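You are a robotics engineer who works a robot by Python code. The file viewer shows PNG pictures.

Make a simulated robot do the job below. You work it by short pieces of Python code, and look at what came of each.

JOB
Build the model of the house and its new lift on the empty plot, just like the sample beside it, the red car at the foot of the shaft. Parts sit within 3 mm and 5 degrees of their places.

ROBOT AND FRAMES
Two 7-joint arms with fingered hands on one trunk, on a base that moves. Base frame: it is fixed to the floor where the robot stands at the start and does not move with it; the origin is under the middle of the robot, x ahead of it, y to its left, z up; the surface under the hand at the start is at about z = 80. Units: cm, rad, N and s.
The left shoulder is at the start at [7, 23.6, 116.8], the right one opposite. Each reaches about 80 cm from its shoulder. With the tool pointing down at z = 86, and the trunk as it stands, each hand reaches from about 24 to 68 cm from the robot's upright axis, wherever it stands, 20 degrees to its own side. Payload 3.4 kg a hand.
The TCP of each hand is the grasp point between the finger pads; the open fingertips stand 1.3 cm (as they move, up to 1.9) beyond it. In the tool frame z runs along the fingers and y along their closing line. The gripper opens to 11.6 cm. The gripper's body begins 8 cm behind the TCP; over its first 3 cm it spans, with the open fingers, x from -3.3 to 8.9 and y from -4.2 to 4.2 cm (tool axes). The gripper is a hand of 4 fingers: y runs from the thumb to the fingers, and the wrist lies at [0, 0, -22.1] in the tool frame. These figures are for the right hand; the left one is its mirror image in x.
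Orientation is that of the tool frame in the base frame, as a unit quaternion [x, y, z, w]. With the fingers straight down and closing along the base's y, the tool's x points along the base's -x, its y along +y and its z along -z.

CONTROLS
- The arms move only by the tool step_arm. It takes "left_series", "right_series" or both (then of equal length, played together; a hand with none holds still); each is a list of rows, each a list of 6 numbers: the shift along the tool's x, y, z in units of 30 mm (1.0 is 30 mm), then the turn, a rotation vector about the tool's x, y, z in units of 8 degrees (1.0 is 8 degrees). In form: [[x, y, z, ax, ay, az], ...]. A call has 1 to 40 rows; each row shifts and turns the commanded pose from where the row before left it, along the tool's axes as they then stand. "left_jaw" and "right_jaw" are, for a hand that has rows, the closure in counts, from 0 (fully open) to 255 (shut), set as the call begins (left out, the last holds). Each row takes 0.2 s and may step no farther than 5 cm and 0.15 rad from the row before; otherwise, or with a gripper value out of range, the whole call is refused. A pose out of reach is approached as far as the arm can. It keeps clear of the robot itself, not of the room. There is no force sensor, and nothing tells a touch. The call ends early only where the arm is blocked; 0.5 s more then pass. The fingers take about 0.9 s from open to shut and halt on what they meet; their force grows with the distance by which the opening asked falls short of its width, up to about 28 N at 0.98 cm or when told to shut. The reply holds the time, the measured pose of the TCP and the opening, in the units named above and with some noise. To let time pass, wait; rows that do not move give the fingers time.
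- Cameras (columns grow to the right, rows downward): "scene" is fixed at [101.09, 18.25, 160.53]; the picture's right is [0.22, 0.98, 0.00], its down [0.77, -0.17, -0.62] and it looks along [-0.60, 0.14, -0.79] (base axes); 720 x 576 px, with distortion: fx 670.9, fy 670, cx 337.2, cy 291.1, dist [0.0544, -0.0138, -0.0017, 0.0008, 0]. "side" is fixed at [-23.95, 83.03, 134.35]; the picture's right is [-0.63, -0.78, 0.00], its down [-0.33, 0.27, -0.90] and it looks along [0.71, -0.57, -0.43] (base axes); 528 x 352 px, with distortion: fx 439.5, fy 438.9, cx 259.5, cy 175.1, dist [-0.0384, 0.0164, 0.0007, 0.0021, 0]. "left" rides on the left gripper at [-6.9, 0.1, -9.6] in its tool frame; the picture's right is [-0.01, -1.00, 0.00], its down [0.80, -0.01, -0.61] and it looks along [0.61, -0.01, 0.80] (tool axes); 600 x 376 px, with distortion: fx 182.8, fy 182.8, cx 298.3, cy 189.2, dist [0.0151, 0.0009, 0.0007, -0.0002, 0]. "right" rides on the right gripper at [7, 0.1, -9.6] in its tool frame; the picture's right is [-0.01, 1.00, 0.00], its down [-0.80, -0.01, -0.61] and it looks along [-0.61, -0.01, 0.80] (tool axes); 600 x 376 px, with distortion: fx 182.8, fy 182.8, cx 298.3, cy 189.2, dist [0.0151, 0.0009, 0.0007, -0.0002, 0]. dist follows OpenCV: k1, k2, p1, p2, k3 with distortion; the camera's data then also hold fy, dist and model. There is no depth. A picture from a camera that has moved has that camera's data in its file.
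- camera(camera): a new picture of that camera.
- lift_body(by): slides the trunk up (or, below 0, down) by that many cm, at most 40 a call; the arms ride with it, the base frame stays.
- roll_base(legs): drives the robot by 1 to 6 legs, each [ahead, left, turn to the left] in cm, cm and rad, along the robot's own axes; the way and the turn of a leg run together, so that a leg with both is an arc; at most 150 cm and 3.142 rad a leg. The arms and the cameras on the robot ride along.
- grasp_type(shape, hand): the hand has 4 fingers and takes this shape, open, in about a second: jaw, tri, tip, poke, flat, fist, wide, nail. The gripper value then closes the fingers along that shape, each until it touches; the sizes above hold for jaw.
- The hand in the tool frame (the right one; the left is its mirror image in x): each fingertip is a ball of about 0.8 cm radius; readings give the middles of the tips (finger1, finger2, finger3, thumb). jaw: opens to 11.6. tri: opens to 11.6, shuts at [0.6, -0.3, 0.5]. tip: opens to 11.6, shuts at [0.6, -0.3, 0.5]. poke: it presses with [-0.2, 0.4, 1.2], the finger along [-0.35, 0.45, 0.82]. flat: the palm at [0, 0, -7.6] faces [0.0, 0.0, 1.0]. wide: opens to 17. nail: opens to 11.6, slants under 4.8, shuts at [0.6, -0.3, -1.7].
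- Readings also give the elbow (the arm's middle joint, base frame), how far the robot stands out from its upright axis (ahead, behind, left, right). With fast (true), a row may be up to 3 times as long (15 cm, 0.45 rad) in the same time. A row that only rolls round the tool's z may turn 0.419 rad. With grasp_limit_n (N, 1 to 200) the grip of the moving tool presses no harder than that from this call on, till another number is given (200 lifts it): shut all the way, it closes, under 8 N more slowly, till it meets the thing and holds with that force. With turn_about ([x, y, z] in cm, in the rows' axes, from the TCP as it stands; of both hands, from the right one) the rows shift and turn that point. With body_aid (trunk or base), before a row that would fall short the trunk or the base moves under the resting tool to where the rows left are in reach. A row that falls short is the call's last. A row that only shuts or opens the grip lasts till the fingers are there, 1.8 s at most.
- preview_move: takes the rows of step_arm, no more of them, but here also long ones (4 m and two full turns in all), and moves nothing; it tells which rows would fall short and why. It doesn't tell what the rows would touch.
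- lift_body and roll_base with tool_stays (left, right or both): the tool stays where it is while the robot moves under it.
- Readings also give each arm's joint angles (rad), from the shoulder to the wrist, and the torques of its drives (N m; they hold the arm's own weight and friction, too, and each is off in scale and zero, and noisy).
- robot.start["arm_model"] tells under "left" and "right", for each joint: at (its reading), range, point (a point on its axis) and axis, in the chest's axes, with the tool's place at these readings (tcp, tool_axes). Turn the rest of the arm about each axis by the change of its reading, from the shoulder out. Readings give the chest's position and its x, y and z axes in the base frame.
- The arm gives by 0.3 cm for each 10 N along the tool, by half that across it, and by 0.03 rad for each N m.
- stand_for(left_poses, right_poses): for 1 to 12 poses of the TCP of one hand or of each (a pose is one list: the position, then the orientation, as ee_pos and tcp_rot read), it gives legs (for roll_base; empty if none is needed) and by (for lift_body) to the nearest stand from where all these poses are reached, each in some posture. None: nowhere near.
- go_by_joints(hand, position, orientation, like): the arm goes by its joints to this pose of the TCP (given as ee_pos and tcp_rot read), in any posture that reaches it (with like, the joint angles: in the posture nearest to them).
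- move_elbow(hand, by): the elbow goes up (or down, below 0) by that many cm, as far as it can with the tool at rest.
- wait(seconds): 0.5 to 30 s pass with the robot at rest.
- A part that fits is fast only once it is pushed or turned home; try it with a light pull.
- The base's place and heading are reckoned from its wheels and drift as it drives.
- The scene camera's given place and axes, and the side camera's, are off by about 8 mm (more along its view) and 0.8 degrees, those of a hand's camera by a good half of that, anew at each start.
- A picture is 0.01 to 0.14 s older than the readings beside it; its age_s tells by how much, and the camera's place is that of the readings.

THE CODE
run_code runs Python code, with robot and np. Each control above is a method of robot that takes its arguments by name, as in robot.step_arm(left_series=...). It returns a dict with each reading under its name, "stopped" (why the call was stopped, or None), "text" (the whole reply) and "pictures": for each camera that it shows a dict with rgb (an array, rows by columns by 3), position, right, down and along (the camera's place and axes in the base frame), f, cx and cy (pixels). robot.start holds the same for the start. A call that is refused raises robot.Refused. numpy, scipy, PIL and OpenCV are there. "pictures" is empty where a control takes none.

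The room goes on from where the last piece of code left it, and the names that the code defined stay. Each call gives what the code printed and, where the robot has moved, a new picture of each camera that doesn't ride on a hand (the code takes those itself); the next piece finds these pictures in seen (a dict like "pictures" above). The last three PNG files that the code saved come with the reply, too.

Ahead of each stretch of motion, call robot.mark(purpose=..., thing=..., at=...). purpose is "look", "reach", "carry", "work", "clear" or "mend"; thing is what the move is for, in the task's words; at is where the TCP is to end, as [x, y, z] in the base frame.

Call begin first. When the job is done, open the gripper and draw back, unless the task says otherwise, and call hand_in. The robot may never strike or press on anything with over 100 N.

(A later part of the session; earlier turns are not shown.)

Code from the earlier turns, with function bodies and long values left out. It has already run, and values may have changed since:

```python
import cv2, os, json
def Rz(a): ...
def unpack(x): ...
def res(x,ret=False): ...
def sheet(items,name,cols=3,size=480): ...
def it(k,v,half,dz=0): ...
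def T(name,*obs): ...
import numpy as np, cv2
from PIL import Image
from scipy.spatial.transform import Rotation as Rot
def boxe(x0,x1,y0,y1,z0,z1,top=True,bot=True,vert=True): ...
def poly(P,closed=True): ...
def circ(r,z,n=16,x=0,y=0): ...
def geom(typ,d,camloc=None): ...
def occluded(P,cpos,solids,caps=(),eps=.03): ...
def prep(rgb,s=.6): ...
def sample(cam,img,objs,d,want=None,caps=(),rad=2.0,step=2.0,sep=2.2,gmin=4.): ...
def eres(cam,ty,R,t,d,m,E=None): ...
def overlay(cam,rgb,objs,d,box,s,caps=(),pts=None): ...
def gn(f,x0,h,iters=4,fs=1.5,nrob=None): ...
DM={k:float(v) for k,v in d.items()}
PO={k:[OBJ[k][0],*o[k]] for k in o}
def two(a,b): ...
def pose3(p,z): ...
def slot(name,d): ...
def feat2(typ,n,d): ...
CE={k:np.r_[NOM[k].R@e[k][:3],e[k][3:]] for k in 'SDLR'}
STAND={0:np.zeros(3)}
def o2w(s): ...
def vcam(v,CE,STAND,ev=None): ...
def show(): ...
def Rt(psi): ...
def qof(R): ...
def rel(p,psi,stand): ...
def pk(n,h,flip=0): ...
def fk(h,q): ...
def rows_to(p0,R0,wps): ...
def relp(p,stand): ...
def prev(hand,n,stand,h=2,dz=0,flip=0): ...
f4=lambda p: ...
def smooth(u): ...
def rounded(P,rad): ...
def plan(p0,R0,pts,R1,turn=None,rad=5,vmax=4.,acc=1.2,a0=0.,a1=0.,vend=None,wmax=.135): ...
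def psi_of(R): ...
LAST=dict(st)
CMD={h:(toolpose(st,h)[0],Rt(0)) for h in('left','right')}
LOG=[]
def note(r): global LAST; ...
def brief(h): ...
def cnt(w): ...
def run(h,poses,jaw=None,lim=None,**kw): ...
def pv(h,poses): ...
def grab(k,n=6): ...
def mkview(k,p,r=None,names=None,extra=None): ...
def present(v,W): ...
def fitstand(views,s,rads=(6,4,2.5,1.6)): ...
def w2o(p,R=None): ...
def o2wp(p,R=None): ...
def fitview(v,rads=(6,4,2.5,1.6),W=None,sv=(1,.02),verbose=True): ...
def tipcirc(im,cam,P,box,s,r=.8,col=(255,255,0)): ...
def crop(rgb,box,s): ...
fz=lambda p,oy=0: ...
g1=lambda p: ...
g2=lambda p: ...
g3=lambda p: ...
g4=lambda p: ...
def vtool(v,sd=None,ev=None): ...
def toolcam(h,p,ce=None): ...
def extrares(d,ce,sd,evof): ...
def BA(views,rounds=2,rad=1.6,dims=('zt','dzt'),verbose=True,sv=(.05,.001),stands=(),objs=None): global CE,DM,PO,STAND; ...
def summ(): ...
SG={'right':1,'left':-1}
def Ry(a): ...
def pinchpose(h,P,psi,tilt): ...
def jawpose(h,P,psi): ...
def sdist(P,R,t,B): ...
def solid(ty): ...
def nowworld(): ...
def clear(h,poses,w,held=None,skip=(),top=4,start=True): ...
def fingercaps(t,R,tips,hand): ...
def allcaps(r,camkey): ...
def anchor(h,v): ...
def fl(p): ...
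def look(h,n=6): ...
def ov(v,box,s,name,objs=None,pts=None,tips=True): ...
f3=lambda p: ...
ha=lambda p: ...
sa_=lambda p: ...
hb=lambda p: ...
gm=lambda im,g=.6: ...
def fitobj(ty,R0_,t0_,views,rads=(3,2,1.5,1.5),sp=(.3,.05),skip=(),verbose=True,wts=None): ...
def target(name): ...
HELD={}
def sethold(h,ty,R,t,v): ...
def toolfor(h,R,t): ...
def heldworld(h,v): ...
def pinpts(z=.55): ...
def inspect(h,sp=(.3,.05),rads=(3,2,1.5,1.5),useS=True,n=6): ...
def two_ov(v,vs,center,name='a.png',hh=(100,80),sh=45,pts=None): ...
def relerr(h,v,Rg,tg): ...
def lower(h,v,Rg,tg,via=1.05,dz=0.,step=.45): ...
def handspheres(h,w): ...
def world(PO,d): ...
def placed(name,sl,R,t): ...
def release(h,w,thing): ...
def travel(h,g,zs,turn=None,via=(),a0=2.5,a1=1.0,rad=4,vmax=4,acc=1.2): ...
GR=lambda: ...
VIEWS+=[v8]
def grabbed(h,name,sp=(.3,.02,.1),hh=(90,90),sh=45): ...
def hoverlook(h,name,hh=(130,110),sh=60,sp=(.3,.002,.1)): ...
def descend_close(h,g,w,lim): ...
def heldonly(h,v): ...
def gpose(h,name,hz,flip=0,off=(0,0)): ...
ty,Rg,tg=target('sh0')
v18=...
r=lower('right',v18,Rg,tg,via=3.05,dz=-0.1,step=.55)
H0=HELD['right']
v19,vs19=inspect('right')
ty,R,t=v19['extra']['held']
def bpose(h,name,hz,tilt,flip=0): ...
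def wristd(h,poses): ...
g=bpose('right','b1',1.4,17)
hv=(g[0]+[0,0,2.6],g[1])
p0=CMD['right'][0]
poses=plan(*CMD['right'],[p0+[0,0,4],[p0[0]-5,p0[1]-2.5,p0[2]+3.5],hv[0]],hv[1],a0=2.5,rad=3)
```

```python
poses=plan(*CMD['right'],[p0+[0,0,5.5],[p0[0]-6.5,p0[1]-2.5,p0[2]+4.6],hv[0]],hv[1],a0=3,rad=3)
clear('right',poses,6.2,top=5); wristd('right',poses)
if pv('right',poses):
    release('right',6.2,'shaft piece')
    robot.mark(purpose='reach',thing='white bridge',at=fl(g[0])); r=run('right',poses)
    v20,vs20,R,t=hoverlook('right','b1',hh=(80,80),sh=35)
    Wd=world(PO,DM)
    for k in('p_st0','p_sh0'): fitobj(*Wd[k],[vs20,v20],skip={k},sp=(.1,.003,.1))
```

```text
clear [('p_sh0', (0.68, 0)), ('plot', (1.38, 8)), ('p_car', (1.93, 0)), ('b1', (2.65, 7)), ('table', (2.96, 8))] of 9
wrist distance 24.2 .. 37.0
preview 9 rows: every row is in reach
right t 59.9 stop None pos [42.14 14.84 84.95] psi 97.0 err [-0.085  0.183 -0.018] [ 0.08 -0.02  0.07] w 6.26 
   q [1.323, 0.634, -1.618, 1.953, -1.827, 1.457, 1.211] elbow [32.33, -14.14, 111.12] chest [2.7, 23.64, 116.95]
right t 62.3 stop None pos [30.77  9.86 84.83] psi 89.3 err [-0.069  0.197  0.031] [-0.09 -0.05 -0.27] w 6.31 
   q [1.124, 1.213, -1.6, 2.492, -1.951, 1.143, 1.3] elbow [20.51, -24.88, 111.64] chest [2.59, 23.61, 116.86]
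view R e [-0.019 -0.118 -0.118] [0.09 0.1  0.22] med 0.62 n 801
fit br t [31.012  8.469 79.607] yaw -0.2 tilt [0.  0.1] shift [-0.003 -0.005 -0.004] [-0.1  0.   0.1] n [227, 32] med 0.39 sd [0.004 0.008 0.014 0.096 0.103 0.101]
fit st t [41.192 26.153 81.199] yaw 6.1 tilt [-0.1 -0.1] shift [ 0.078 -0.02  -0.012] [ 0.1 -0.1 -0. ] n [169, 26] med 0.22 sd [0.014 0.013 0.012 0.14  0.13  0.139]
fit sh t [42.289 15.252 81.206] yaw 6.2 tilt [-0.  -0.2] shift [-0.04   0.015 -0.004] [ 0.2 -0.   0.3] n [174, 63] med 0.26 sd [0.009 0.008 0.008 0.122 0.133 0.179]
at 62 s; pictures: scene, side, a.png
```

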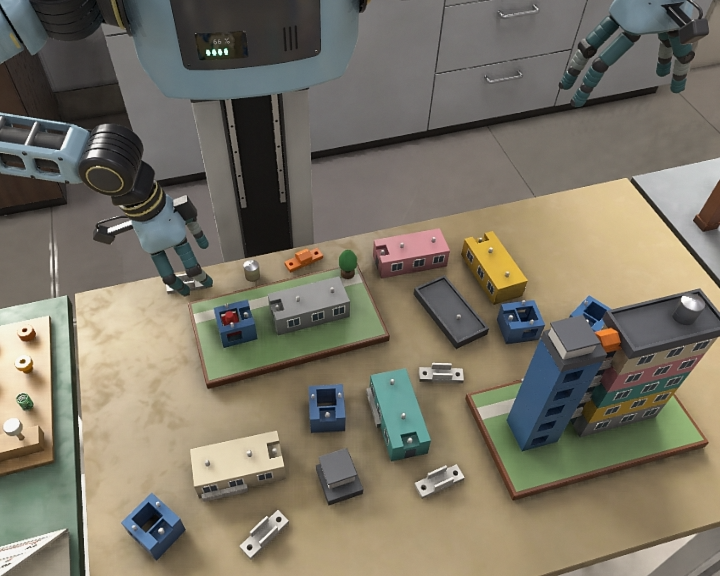

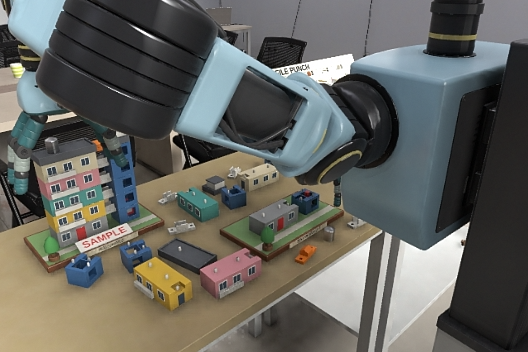

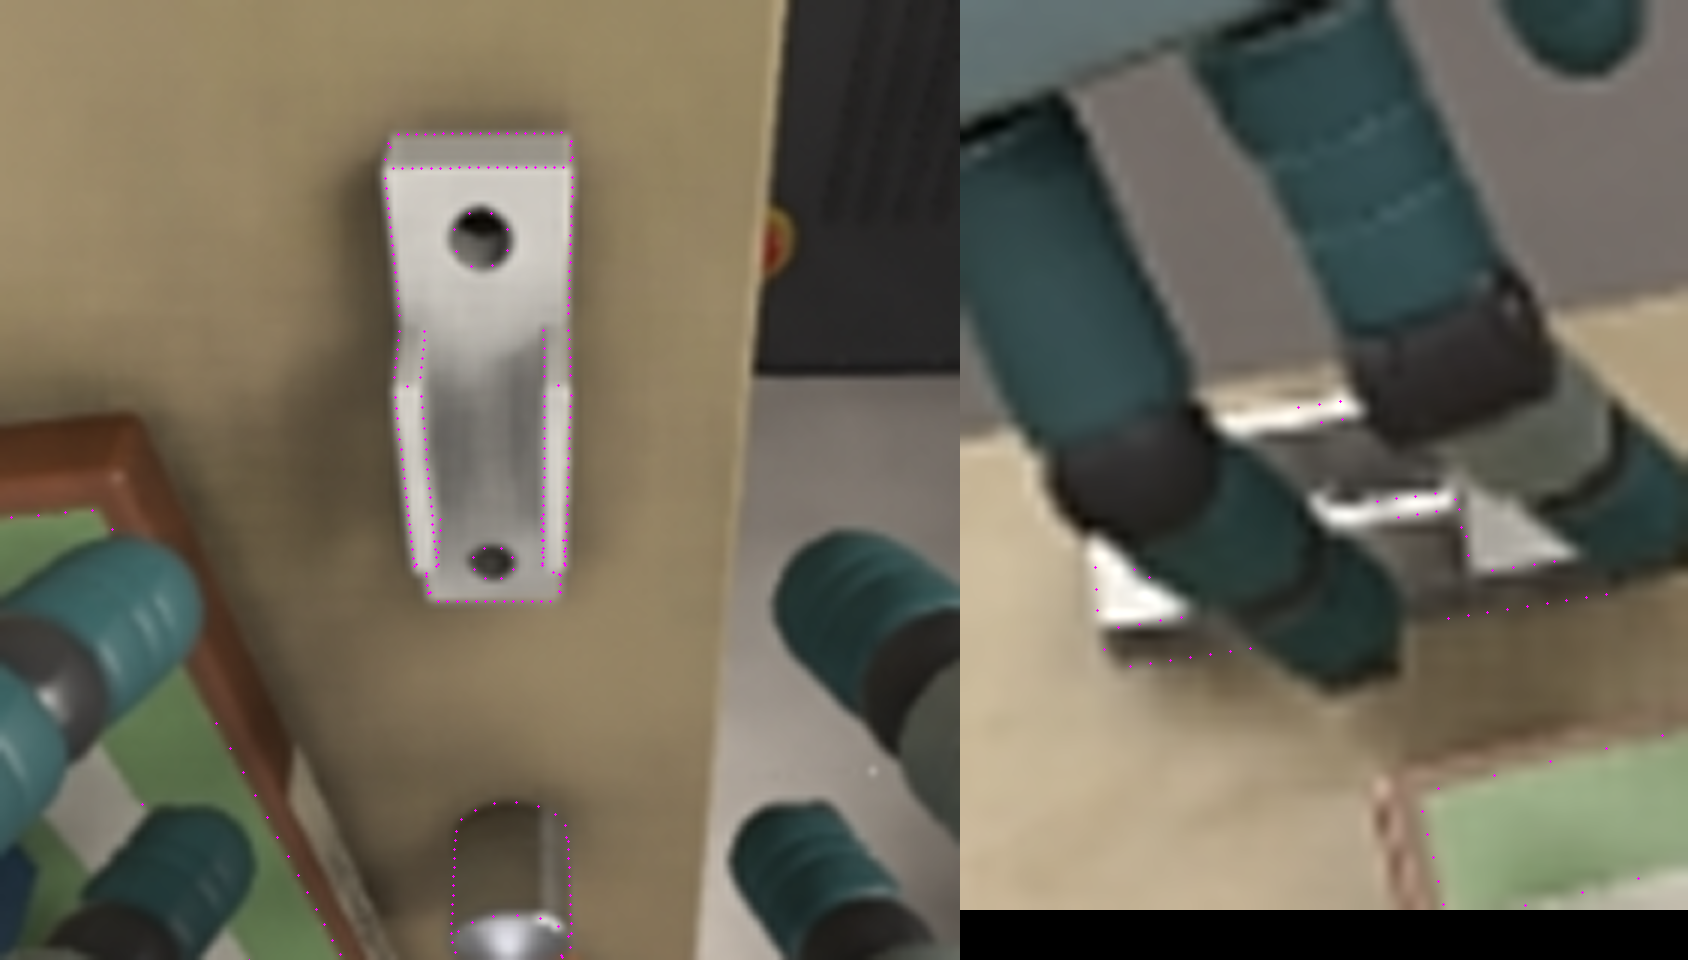

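```python
def descend_close(h,g,w,lim):
    poses=plan(*CMD[h],[g[0]],g[1],acc=.9); run(h,poses,jaw=None if w is None else cnt(w)); r=run(h,[CMD[h]],jaw=255,lim=lim); print(r[h+'_fingertips']); return r
Wd=world(PO,DM)
for k in('p_st0','p_sh0'):
    R,t=fitobj(*Wd[k],[vs20,v20],skip={k},sp=(.1,.003,.1),verbose=False); PO[k][1:4]=[t[0],t[1],np.arctan2(R[1,0],R[0,0])]
r=descend_close('right',bpose('right','b1',1.33,17),3.4,9)
v21,vs21=grabbed('right','b1',hh=(90,90),sh=35,sp=(.3,.04,.1))
```

```text
right t 63.5 stop None pos [30.82  9.66 81.97] psi 89.7 err [-0.019 -0.003 -0.159] [-0.01 -0.04  0.22] w 3.15 
   q [1.065, 1.189, -1.639, 2.435, -2.025, 1.091, 1.276] elbow [20.11, -24.87, 110.49] chest [2.59, 23.61, 116.86]
right t 65.0 stop None pos [30.82  9.65 81.97] psi 89.8 err [-0.019 -0.013 -0.159] [ 0.01 -0.06  0.3 ] w 1.18 
   q [1.065, 1.189, -1.639, 2.435, -2.026, 1.091, 1.276] elbow [20.11, -24.87, 110.49] chest [2.59, 23.61, 116.86]
[[1.87, 1.8, 0.52], [-1.87, 0.84, 0.49], [-1.98, -0.6, 0.52], [1.75, -1.66, 0.36]]
view R e [-0.062 -0.009  0.   ] [-0.04  0.23  0.07] med 0.7 n 463
fit br t [30.971  8.448 79.671] yaw -0.5 tilt [-1.2 -0. ] shift [-0.044 -0.025  0.06 ] [ 0.  -1.2 -0.2] n [206, 14] med 0.65 sd [0.01  0.014 0.015 0.189 0.306 0.162]
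at 65 s; pictures: scene, side, a.png
```

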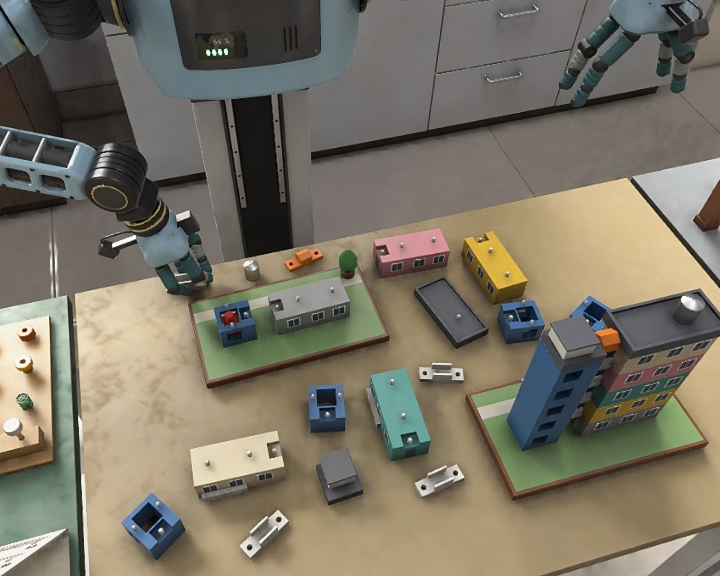

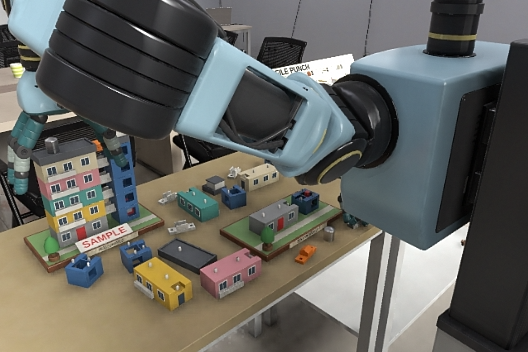

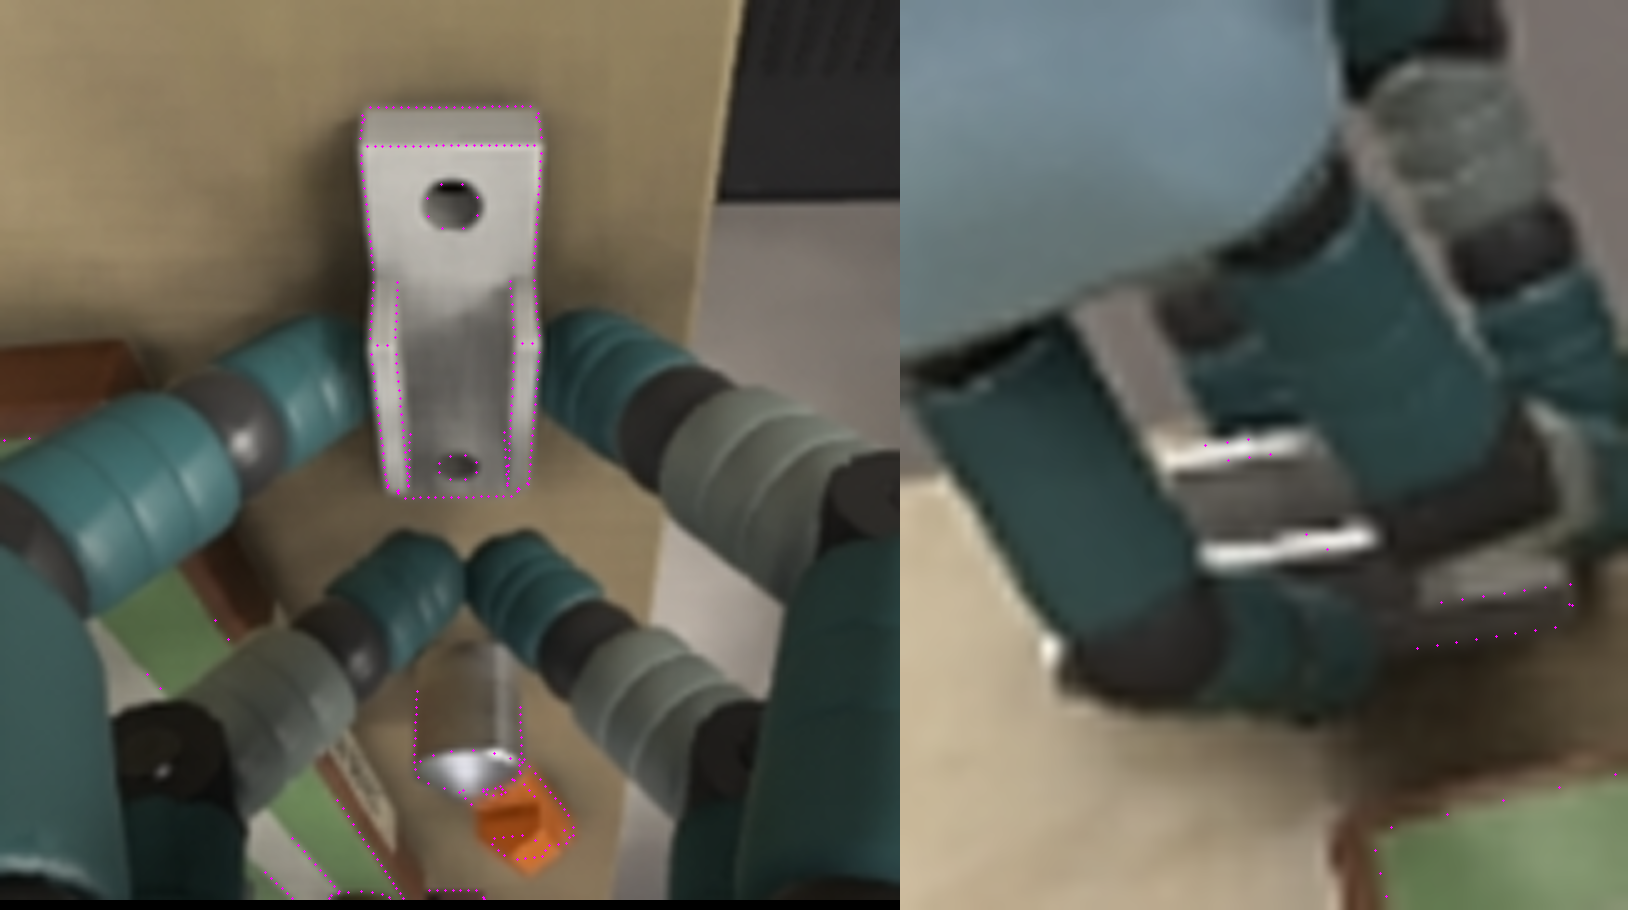

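```python
def fitdims(keys,pairs,rads=(2,1.5,1.5)):
    W=world(PO,DM); names=sorted({n for v,n in pairs}); 
    for rad in rads:
        W=world(PO,DM); M=[]
        for v,n in pairs:
            c=vcam(v,CE,STAND); ob=present(v,W); ob[n]=W[n]; M.append((c,n,sample(c,v['img'],ob,DM,want={n},caps=v['caps'],rad=rad,step=1.5)[0].get(n)))
        x0=np.r_[[DM[k] for k in keys],np.concatenate([PO[n][1:4] for n in names])]
        def f(x):
            d=dict(DM); d.update(zip(keys,x)); r=[]
            for c,n,m in M:
                if m is None: continue
                i=len(keys)+3*names.index(n); R,t=pose3(x[i:i+3],W[n][2][2]); r.append(eres(c,W[n][0],R,t,d,m)/.4*np.minimum(1,m[4]/15))
            return np.concatenate(r+[(x-x0)/.1])
        x,_=gn(f,x0,np.full(len(x0),1e-4),iters=5,nrob=len(f(x0))-len(x0)); DM.update(zip(keys,map(float,x)))
        for i,n in enumerate(names): PO[n][1:4]=list(x[len(keys)+3*i:len(keys)+3*i+3])
    print({k:round(DM[k],3) for k in keys})
fitdims(['BW','BL','BH','RL','RT','RH','hr','hs'],[(v20,'b1'),(VIEWS[0],'b1'),(VIEWS[0],'b2'),(VIEWS[0],'b3'),(VIEWS[0],'b4')])
R,t=fitobj('br',*v21['extra']['held'][1:],[v21,vs21],sp=(.3,.02,.1)); sethold('right','br',R,t,v21)
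def brtarget(k):
    W=world(PO,DM); a=W[f'p_st{k}']; b=W[f'p_sh{k}']; pa=a[2]+a[1]@[0,DM['pn'],DM['H']-DM['nd']]; pb=b[2]+b[1]@[0,DM['sn'],DM['H']-DM['nd']]; v=pa-pb
    print('pin spacing %.3f'%np.linalg.norm(v),'yaw %.2f'%(np.degrees(np.arctan2(v[1],v[0]))-90),'vs nominal',(pa+pb)/2-target(f'br{k}')[2])
    return Rz(np.arctan2(v[1],v[0])-np.pi/2),(pa+pb)/2
Rg,tg=brtarget(0); g=toolfor('right',Rg,tg+[0,0,1.6]); p0=CMD['right'][0]
poses=plan(*CMD['right'],[p0+[0,0,2.6],p0+[3.5,3,7.0],g[0]+[-2,-2,1.8],g[0]+[0,0,1.2],g[0]],g[1],a0=2,a1=1,rad=2.5,vmax=3.2,acc=1.)
clear('right',poses,1.9,held=HELD['right'],top=8); wristd('right',poses); pv('right',poses)
clear('right',[toolfor('right',Rg,tg)],1.9,start=False);clear('right',[toolfor('right',Rg,tg)],0,start=False);clear('right',[toolfor('right',Rg,tg)],3.2,start=False)
```

```text
{'BW': 1.951, 'BL': 6.08, 'BH': 0.737, 'RL': 2.702, 'RT': 0.286, 'RH': 1.948, 'hr': 0.341, 'hs': 4.603}
fit br t [30.973  8.47  79.656] yaw -0.6 tilt [-1.3 -0.3] shift [ 0.002  0.022 -0.015] [ 0.2 -0.  -0. ] n [207, 17] med 0.47 sd [0.01  0.013 0.015 0.184 0.302 0.157]
pin spacing 4.556 yaw 5.26 vs nominal [ 0.036 -0.005  0.   ]
clear [('table/part', (0.32, 0)), ('table', (0.39, 0)), ('p_st0/part', (0.8, 9)), ('p_sh0/part', (0.8, 9)), ('p_car/part', (1.21, 9)), ('p_sh0', (1.47, 9)), ('p_st0', (1.49, 9)), ('plot', (1.55, 0))] of 10
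wrist distance 24.9 .. 37.1
preview 10 rows: every row is in reach
clear [('p_st0', (0.28, 0)), ('p_sh0', (0.53, 0)), ('p_car', (2.79, 0)), ('plot', (3.0, 0))] of 1
clear [('p_st0', (0.31, 0)), ('p_sh0', (0.55, 0)), ('p_car', (2.72, 0)), ('plot', (3.02, 0))] of 1
clear [('p_st0', (0.29, 0)), ('p_sh0', (0.54, 0)), ('p_car', (2.95, 0)), ('plot', (2.99, 0))] of 1
at 65 s; pictures: scene, side
```

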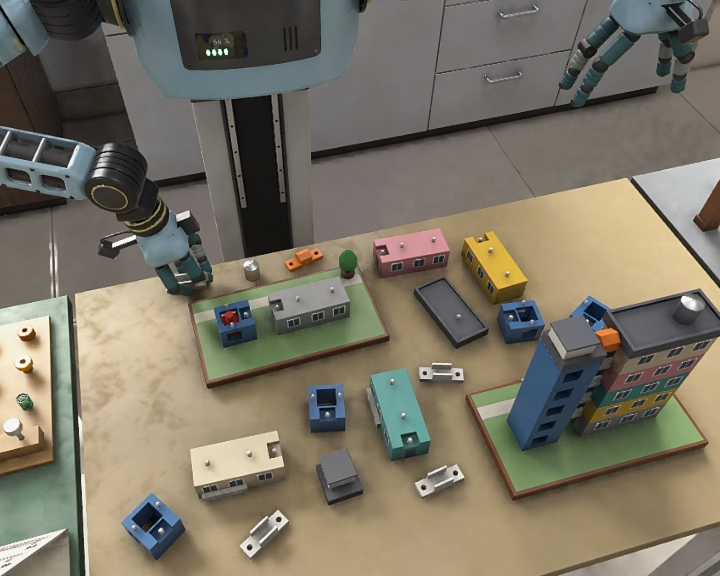

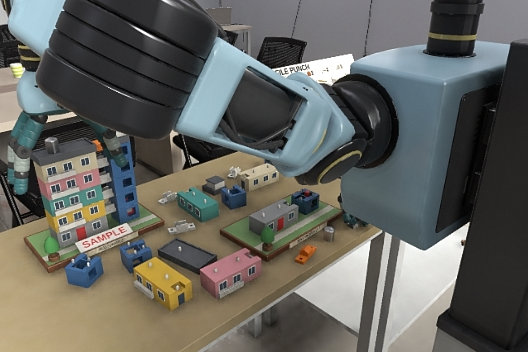

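```python
g=toolfor('right',Rg,tg+[0,0,1.35])
poses=plan(*CMD['right'],[p0+[0,0,2.6],p0+[3.5,3,7.0],g[0]+[-2,-2,2.0],g[0]+[0,0,1.4],g[0]],g[1],a0=2,a1=1,rad=2.5,vmax=3.2,acc=1.)
robot.mark(purpose='carry',thing='white bridge',at=fl(g[0]-[0,0,1.35])); r=run('right',poses); print(r['right_fingertips'])
v22,vs22=inspect('right',sp=(.3,.04,.1))
def refit(names,views,upd=True):
    W=world(PO,DM)
    for k in names:
        R,t=fitobj(*W[k],views,skip={k},sp=(.1,.003,.05),rads=(2,1.5,1.5))
        if upd: PO[k][1:4]=[t[0],t[1],np.arctan2(R[1,0],R[0,0])]
for v in(v22,vs22): v['extra']={'held2':v['extra']['held'],'held':v['extra']['held']}
refit(['p_st0','p_sh0'],[v22,vs22]); Rg,tg=brtarget(0)
relerr('right',v22,Rg,tg); two_ov(v22,vs22,tg+[0,0,1.5],hh=(75,75),sh=35)
```

```text
right t 67.5 stop None pos [41.75 20.5  87.98] psi 95.3 err [0.061 0.234 0.102] [-0.23  0.   -0.31] w 1.18 
   q [1.299, 0.644, -1.515, 1.96, -1.688, 1.292, 1.197] elbow [31.91, -14.52, 110.53] chest [2.55, 23.6, 116.69]
[[1.92, 1.64, 0.43], [-1.93, 0.65, 0.43], [-1.93, -0.36, 0.46], [1.8, -1.45, 0.38]]
view R e [-0.062 -0.01   0.055] [-0.06  0.26  0.12] med 0.65 n 1137
fit br t [41.999 19.135 85.803] yaw 5.9 tilt [1.4 2.2] shift [ 0.018 -0.113  0.139] [-1.9  1.2  0.8] n [200, 23] med 0.35 sd [0.008 0.012 0.014 0.188 0.281 0.132]
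fit st t [41.214 26.145 81.216] yaw 6.4 tilt [-0.2  0.1] shift [ 0.022 -0.008  0.005] [-0.1 -0.2  0.3] n [53, 144] med 0.4 sd [0.012 0.011 0.016 0.135 0.129 0.126]
fit sh t [42.291 15.247 81.211] yaw 6.1 tilt [-0.2  0. ] shift [ 0.002 -0.006  0.   ] [-0.  -0.2 -0.1] n [303, 151] med 0.42 sd [0.008 0.007 0.006 0.091 0.124 0.065]
pin spacing 4.553 yaw 4.71 vs nominal [ 0.061 -0.01   0.   ]
part vs seat (seat axes): d [ 0.069 -0.077  1.592] rot [-2.05  1.61  1.17]
at 67 s; pictures: scene, side, a.png
```

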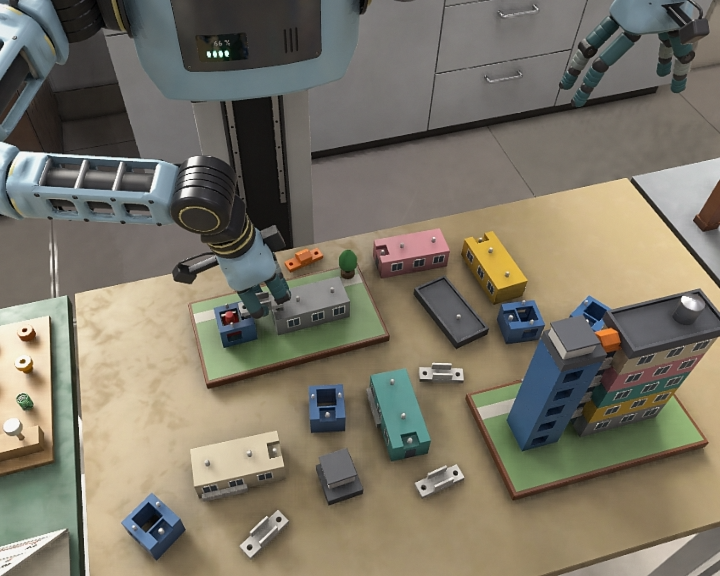

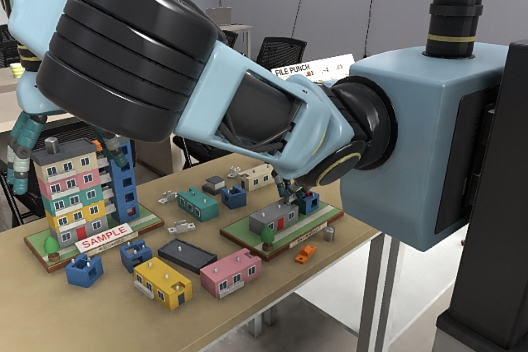

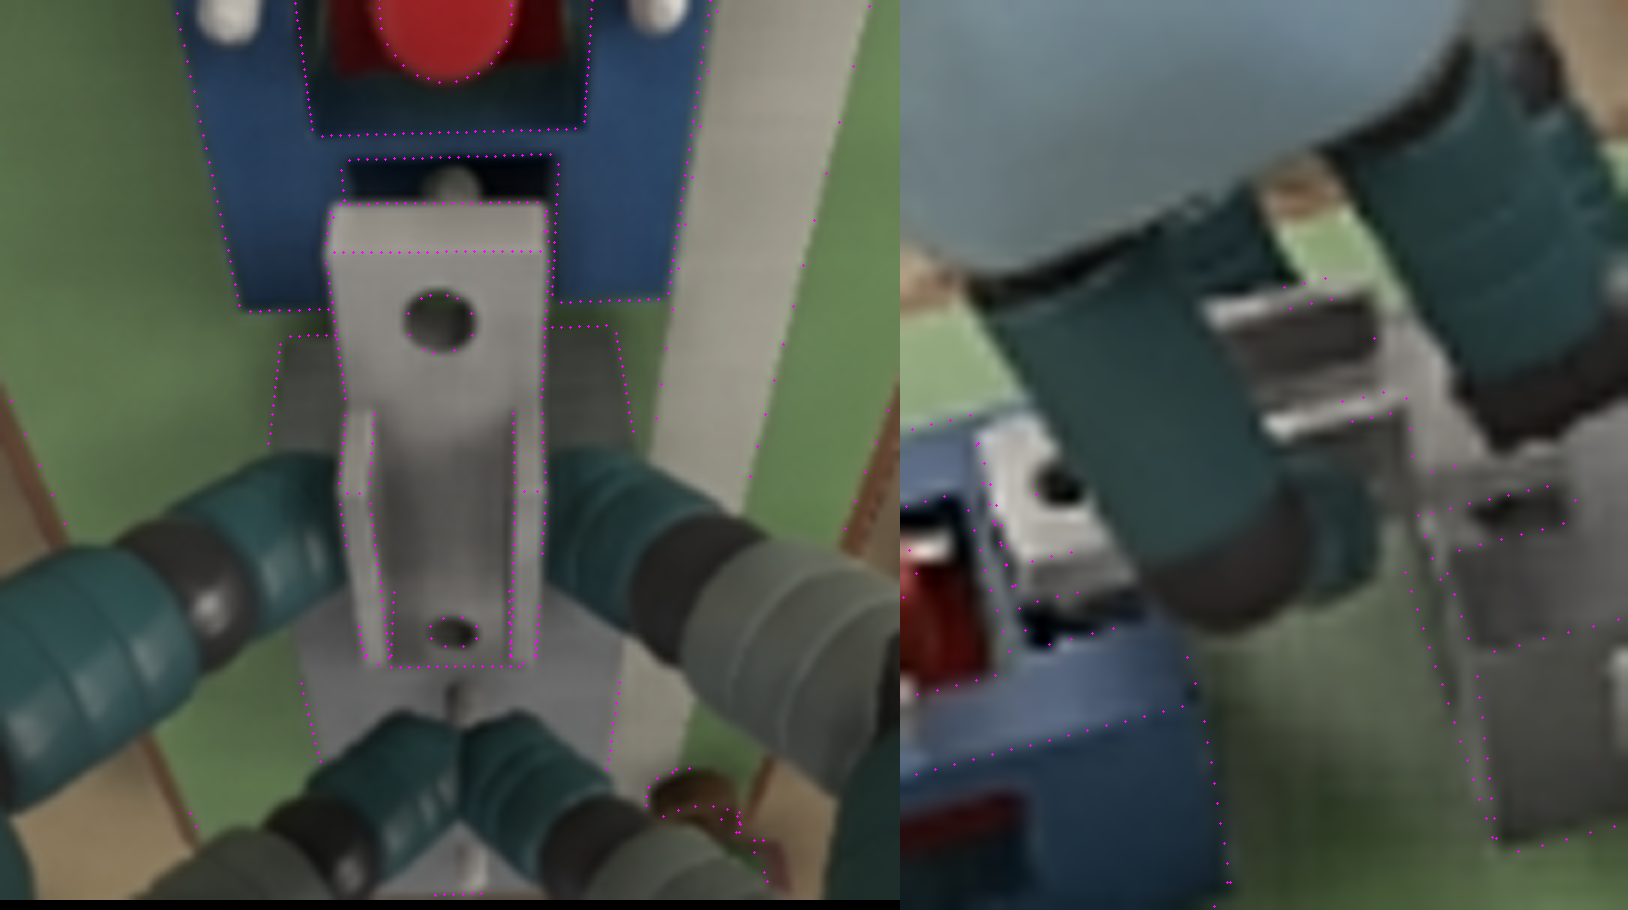

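```python
Rg=Rz(np.radians(5.4)); tg=tg+[-.01,0,0]
def moveheld(h,v,Rg,tg,dz,n=2):
    anchor(h,v); p0,R0_=CMD[h]; g=toolfor(h,Rg,tg+[0,0,dz]); rv=Rot.from_matrix(g[1]@R0_.T).as_rotvec()
    return run(h,[(p0+(g[0]-p0)*(i+1)/n,Rot.from_rotvec(rv*(i+1)/n).as_matrix()@R0_) for i in range(n)])
moveheld('right',v22,Rg,tg,.95)
v23,vs23=inspect('right',sp=(.3,.02,.05)); relerr('right',v23,Rg,tg); two_ov(v23,vs23,tg+[0,0,1.5],hh=(75,75),sh=35)
```

```text
right t 68.3 stop None pos [41.58 20.4  87.41] psi 94.9 err [-0.078  0.098  0.02 ] [ 0.06 -0.43  0.  ] w 1.18 
   q [1.274, 0.677, -1.518, 1.997, -1.731, 1.237, 1.204] elbow [31.29, -15.49, 110.09] chest [2.55, 23.61, 116.69]
view R e [ 0.032 -0.099  0.012] [-0.1   0.2   0.05] med 0.63 n 1093
fit br t [41.885 19.184 85.134] yaw 5.5 tilt [-0.  -0.6] shift [ 0.003 -0.015 -0.007] [0.7 0.1 0.2] n [176, 8] med 0.34 sd [0.009 0.017 0.017 0.214 0.301 0.151]
part vs seat (seat axes): d [-0.031 -0.019  0.924] rot [ 0.63 -0.1   0.15]
at 68 s; pictures: scene, side, a.png
```

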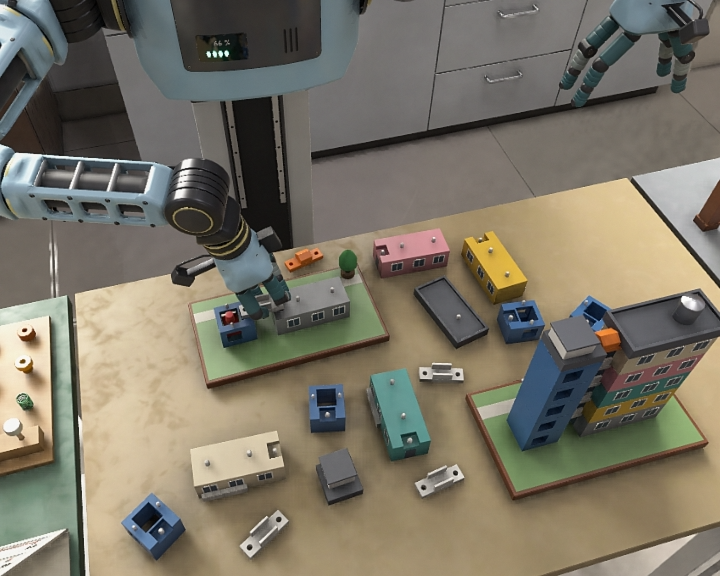

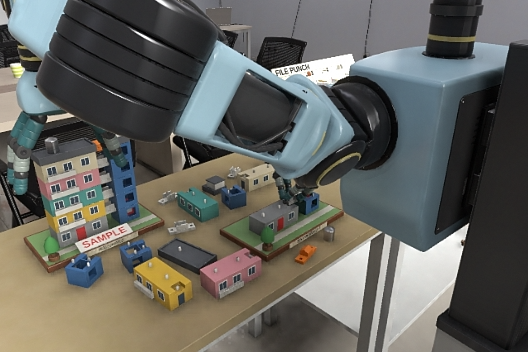

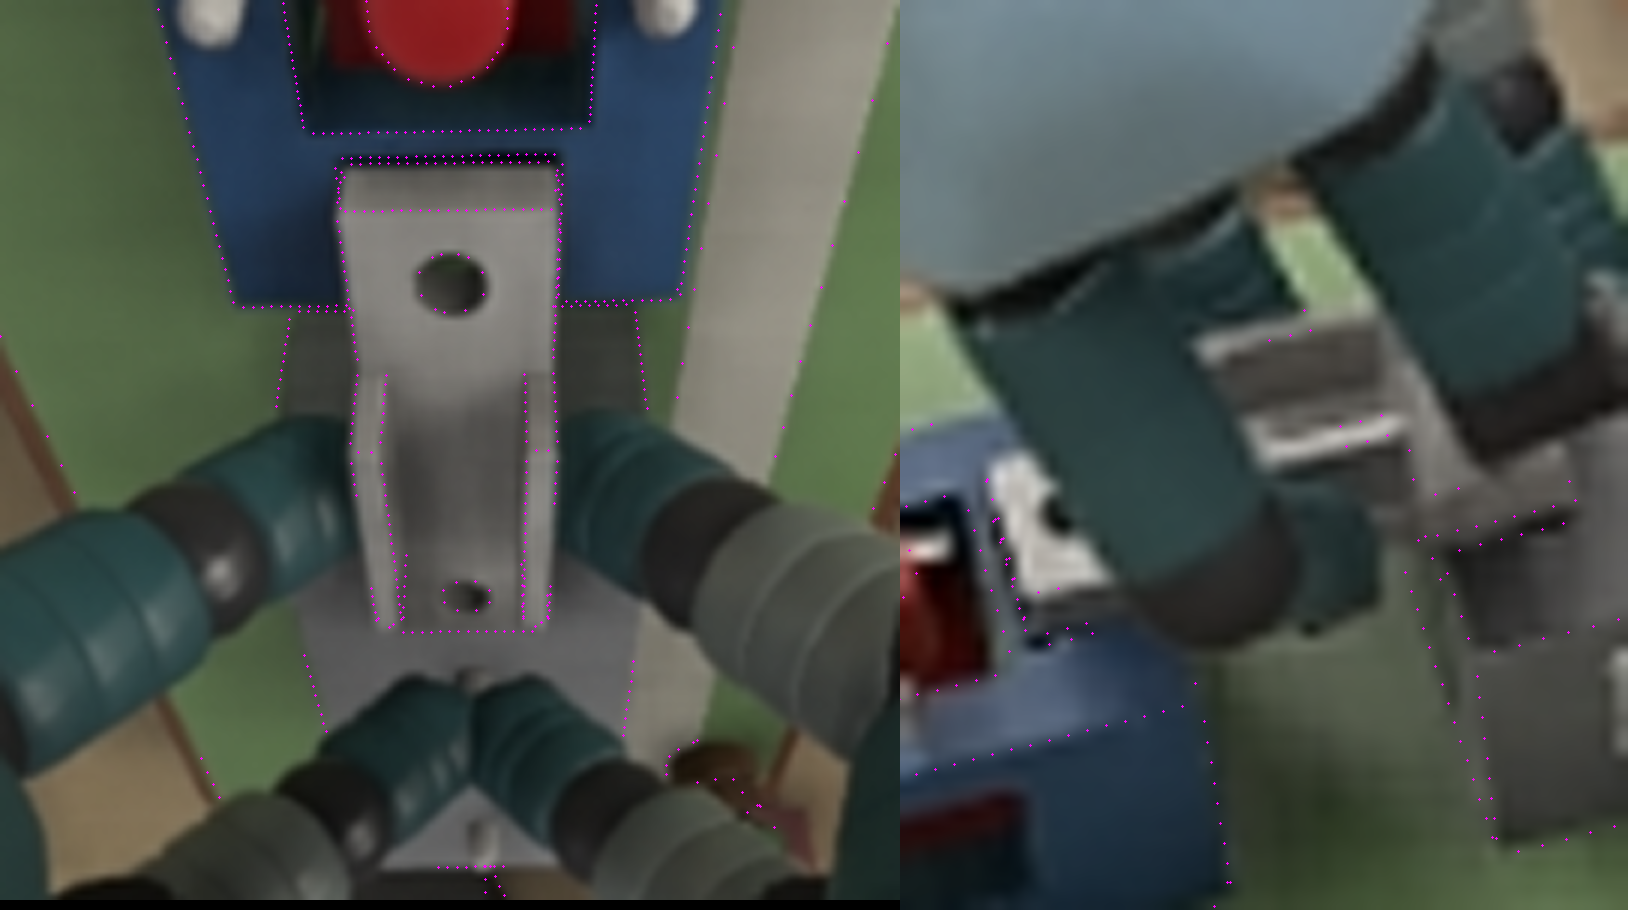

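```python
def straight(h,d,n):
    p,R=CMD[h]; return run(h,[(p+np.array(d)*(i+1)/n,R) for i in range(n)])
r=straight('right',[.02,.01,-.95],3); print(r['right_joint torques'],LOG[-2]['right_joint torques'])
H0=HELD['right']; v24,vs24=inspect('right',sp=(.3,.03,.05)); relerr('right',v24,Rg,tg); print('slip',HELD['right'][2]-H0[2]); two_ov(v24,vs24,tg+[0,0,1.],hh=(75,75),sh=35)
```

```text
right t 69.3 stop None pos [41.56 20.39 86.83] psi 94.8 err [-0.118  0.078  0.39 ] [ 0.08 -0.58 -0.1 ] w 1.19 
   q [1.264, 0.677, -1.527, 1.988, -1.744, 1.227, 1.199] elbow [31.22, -15.06, 109.99] chest [2.57, 23.53, 116.82]
[6.97, -0.14, 2.37, 1.16, -0.16, -0.39, -0.01] [9.85, 0.57, 5.19, 2.15, -0.1, -0.62, 0.09]
view R e [ 0.014 -0.216  0.078] [0.19 0.22 0.18] med 0.69 n 1122
fit br t [41.857 19.079 84.561] yaw 6.6 tilt [ 1.9 -2.1] shift [-0.044 -0.015  0.011] [1.2 2.2 0.8] n [173, 10] med 0.44 sd [0.006 0.02  0.02  0.243 0.223 0.12 ]
part vs seat (seat axes): d [-0.069 -0.121  0.35 ] rot [2.33 1.69 1.12]
slip [ 0.006  0.045 -0.014]
at 69 s; pictures: scene, side, a.png
```

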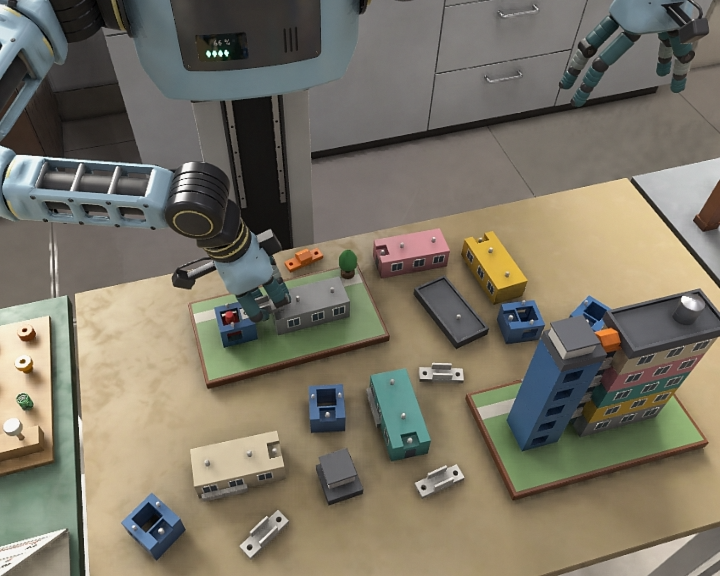

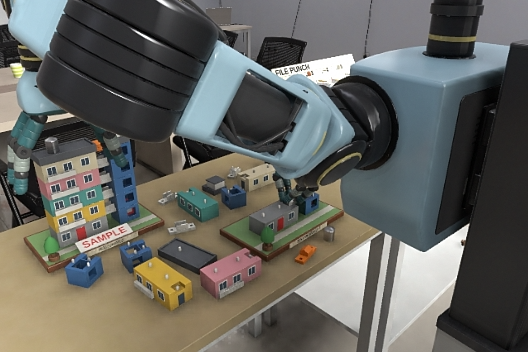

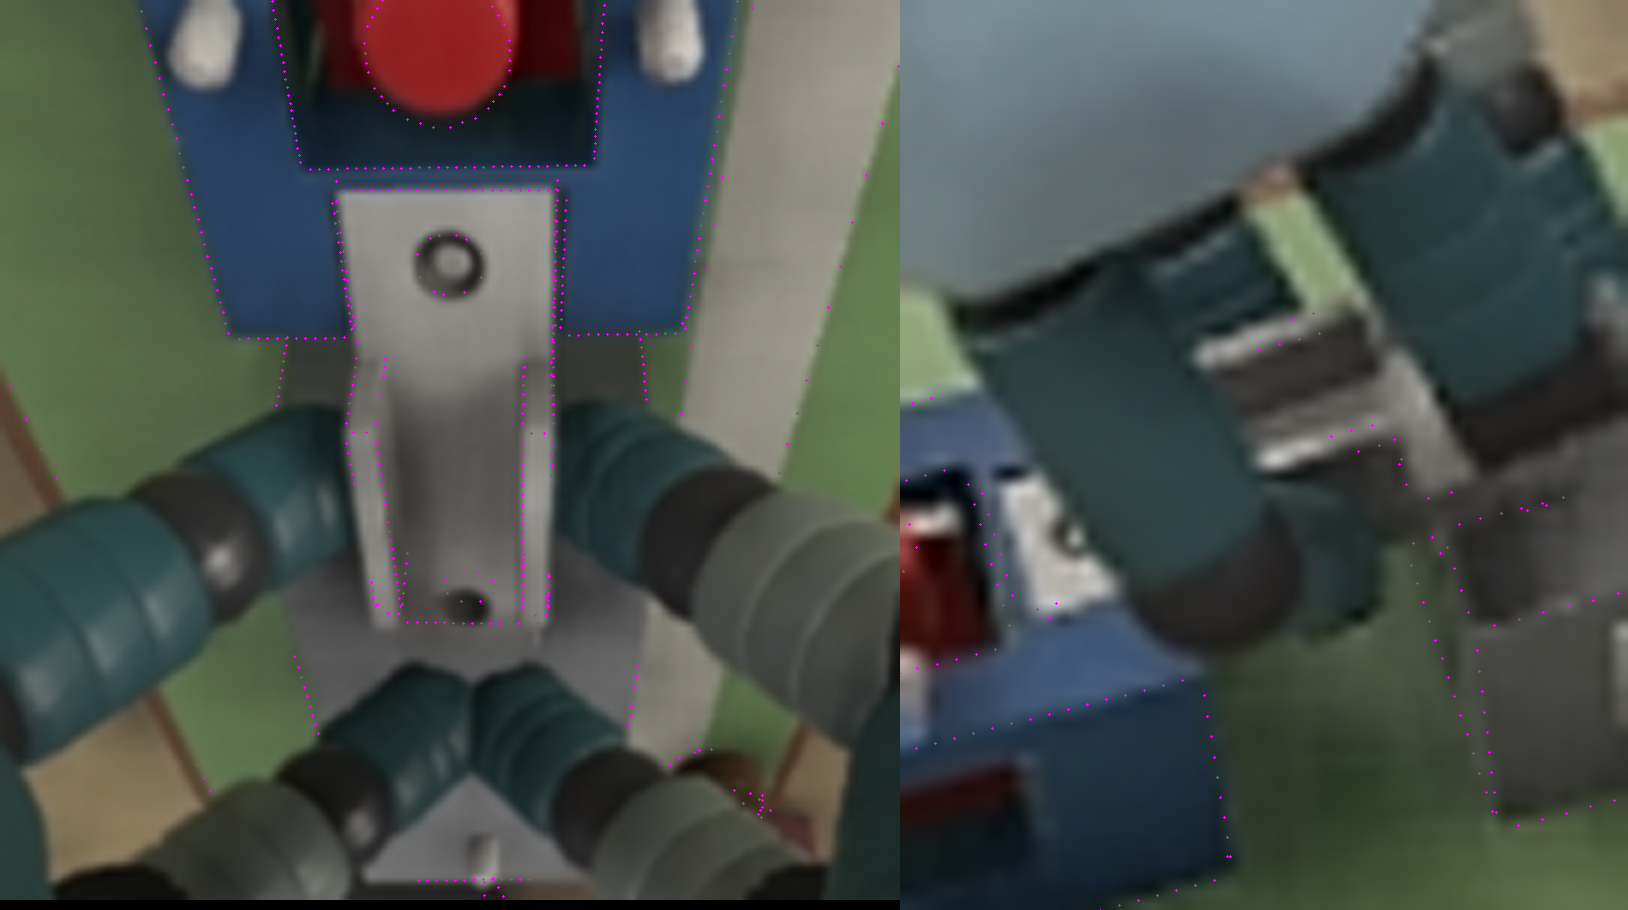

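```python
Rq=Rg@Rot.from_rotvec([np.radians(7),0,0]).as_matrix()
R,t=fitobj('br',Rq,tg+[0,0,.38],[v24,vs24],sp=(.3,.05,.05),rads=(3,2,1.5,1.5))
for v in(v24,vs24): v['extra']={'held':('br',R,t),'held2':('br',R,t)}
relerr('right',v24,Rg,tg); refit(['p_st0','p_sh0'],[v24,vs24],upd=False)
W=world(PO,DM); Rs,ts=W['p_st0'][1:]
for sx in(-1,1): print('corner in storey frame',Rs.T@(t+R@[sx*DM['BW']/2,DM['BL']/2,0]-ts))
two_ov(v24,vs24,tg+[0,0,1.],hh=(75,75),sh=35)
S=grab('S',12); D=grab('D',12); u=vcam(vs24,CE,STAND).proj(tg+[0,2.5,1])[0]; w=vcam(VIEWS[1],CE,STAND).proj(tg+[0,2.5,1])[0]
Image.fromarray(np.hstack([crop(gm(S['rgb'],.8),(u[0]-22,u[1]-22,u[0]+22,u[1]+22),18),crop(gm(v24['rgb'],.8),(265,135,331,201),12)])).save('b.png')
```

```text
fit br t [41.878 19.199 84.665] yaw 6.4 tilt [ 1.4 -7.2] shift [-0.035 -0.007  0.075] [0.3 0.7 1. ] n [136, 8] med 0.42 sd [0.008 0.02  0.018 0.295 0.26  0.147]
part vs seat (seat axes): d [-0.036 -0.003  0.455] rot [7.37 0.7  0.92]
fit st t [41.224 26.15  81.237] yaw 6.1 tilt [-0.1 -0.1] shift [0.01  0.005 0.026] [ 0.1 -0.1 -0.3] n [46, 141] med 0.31 sd [0.011 0.012 0.013 0.121 0.128 0.113]
fit sh t [42.293 15.26  81.197] yaw 5.9 tilt [-0.  0.] shift [ 0.003  0.014 -0.014] [-0.  -0.  -0.2] n [303, 141] med 0.53 sd [0.006 0.006 0.005 0.079 0.106 0.069]
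corner in storey frame [-1.082 -3.962  3.856]
corner in storey frame [ 0.869 -3.962  3.834]
at 69 s; pictures: a.png, b.png
```

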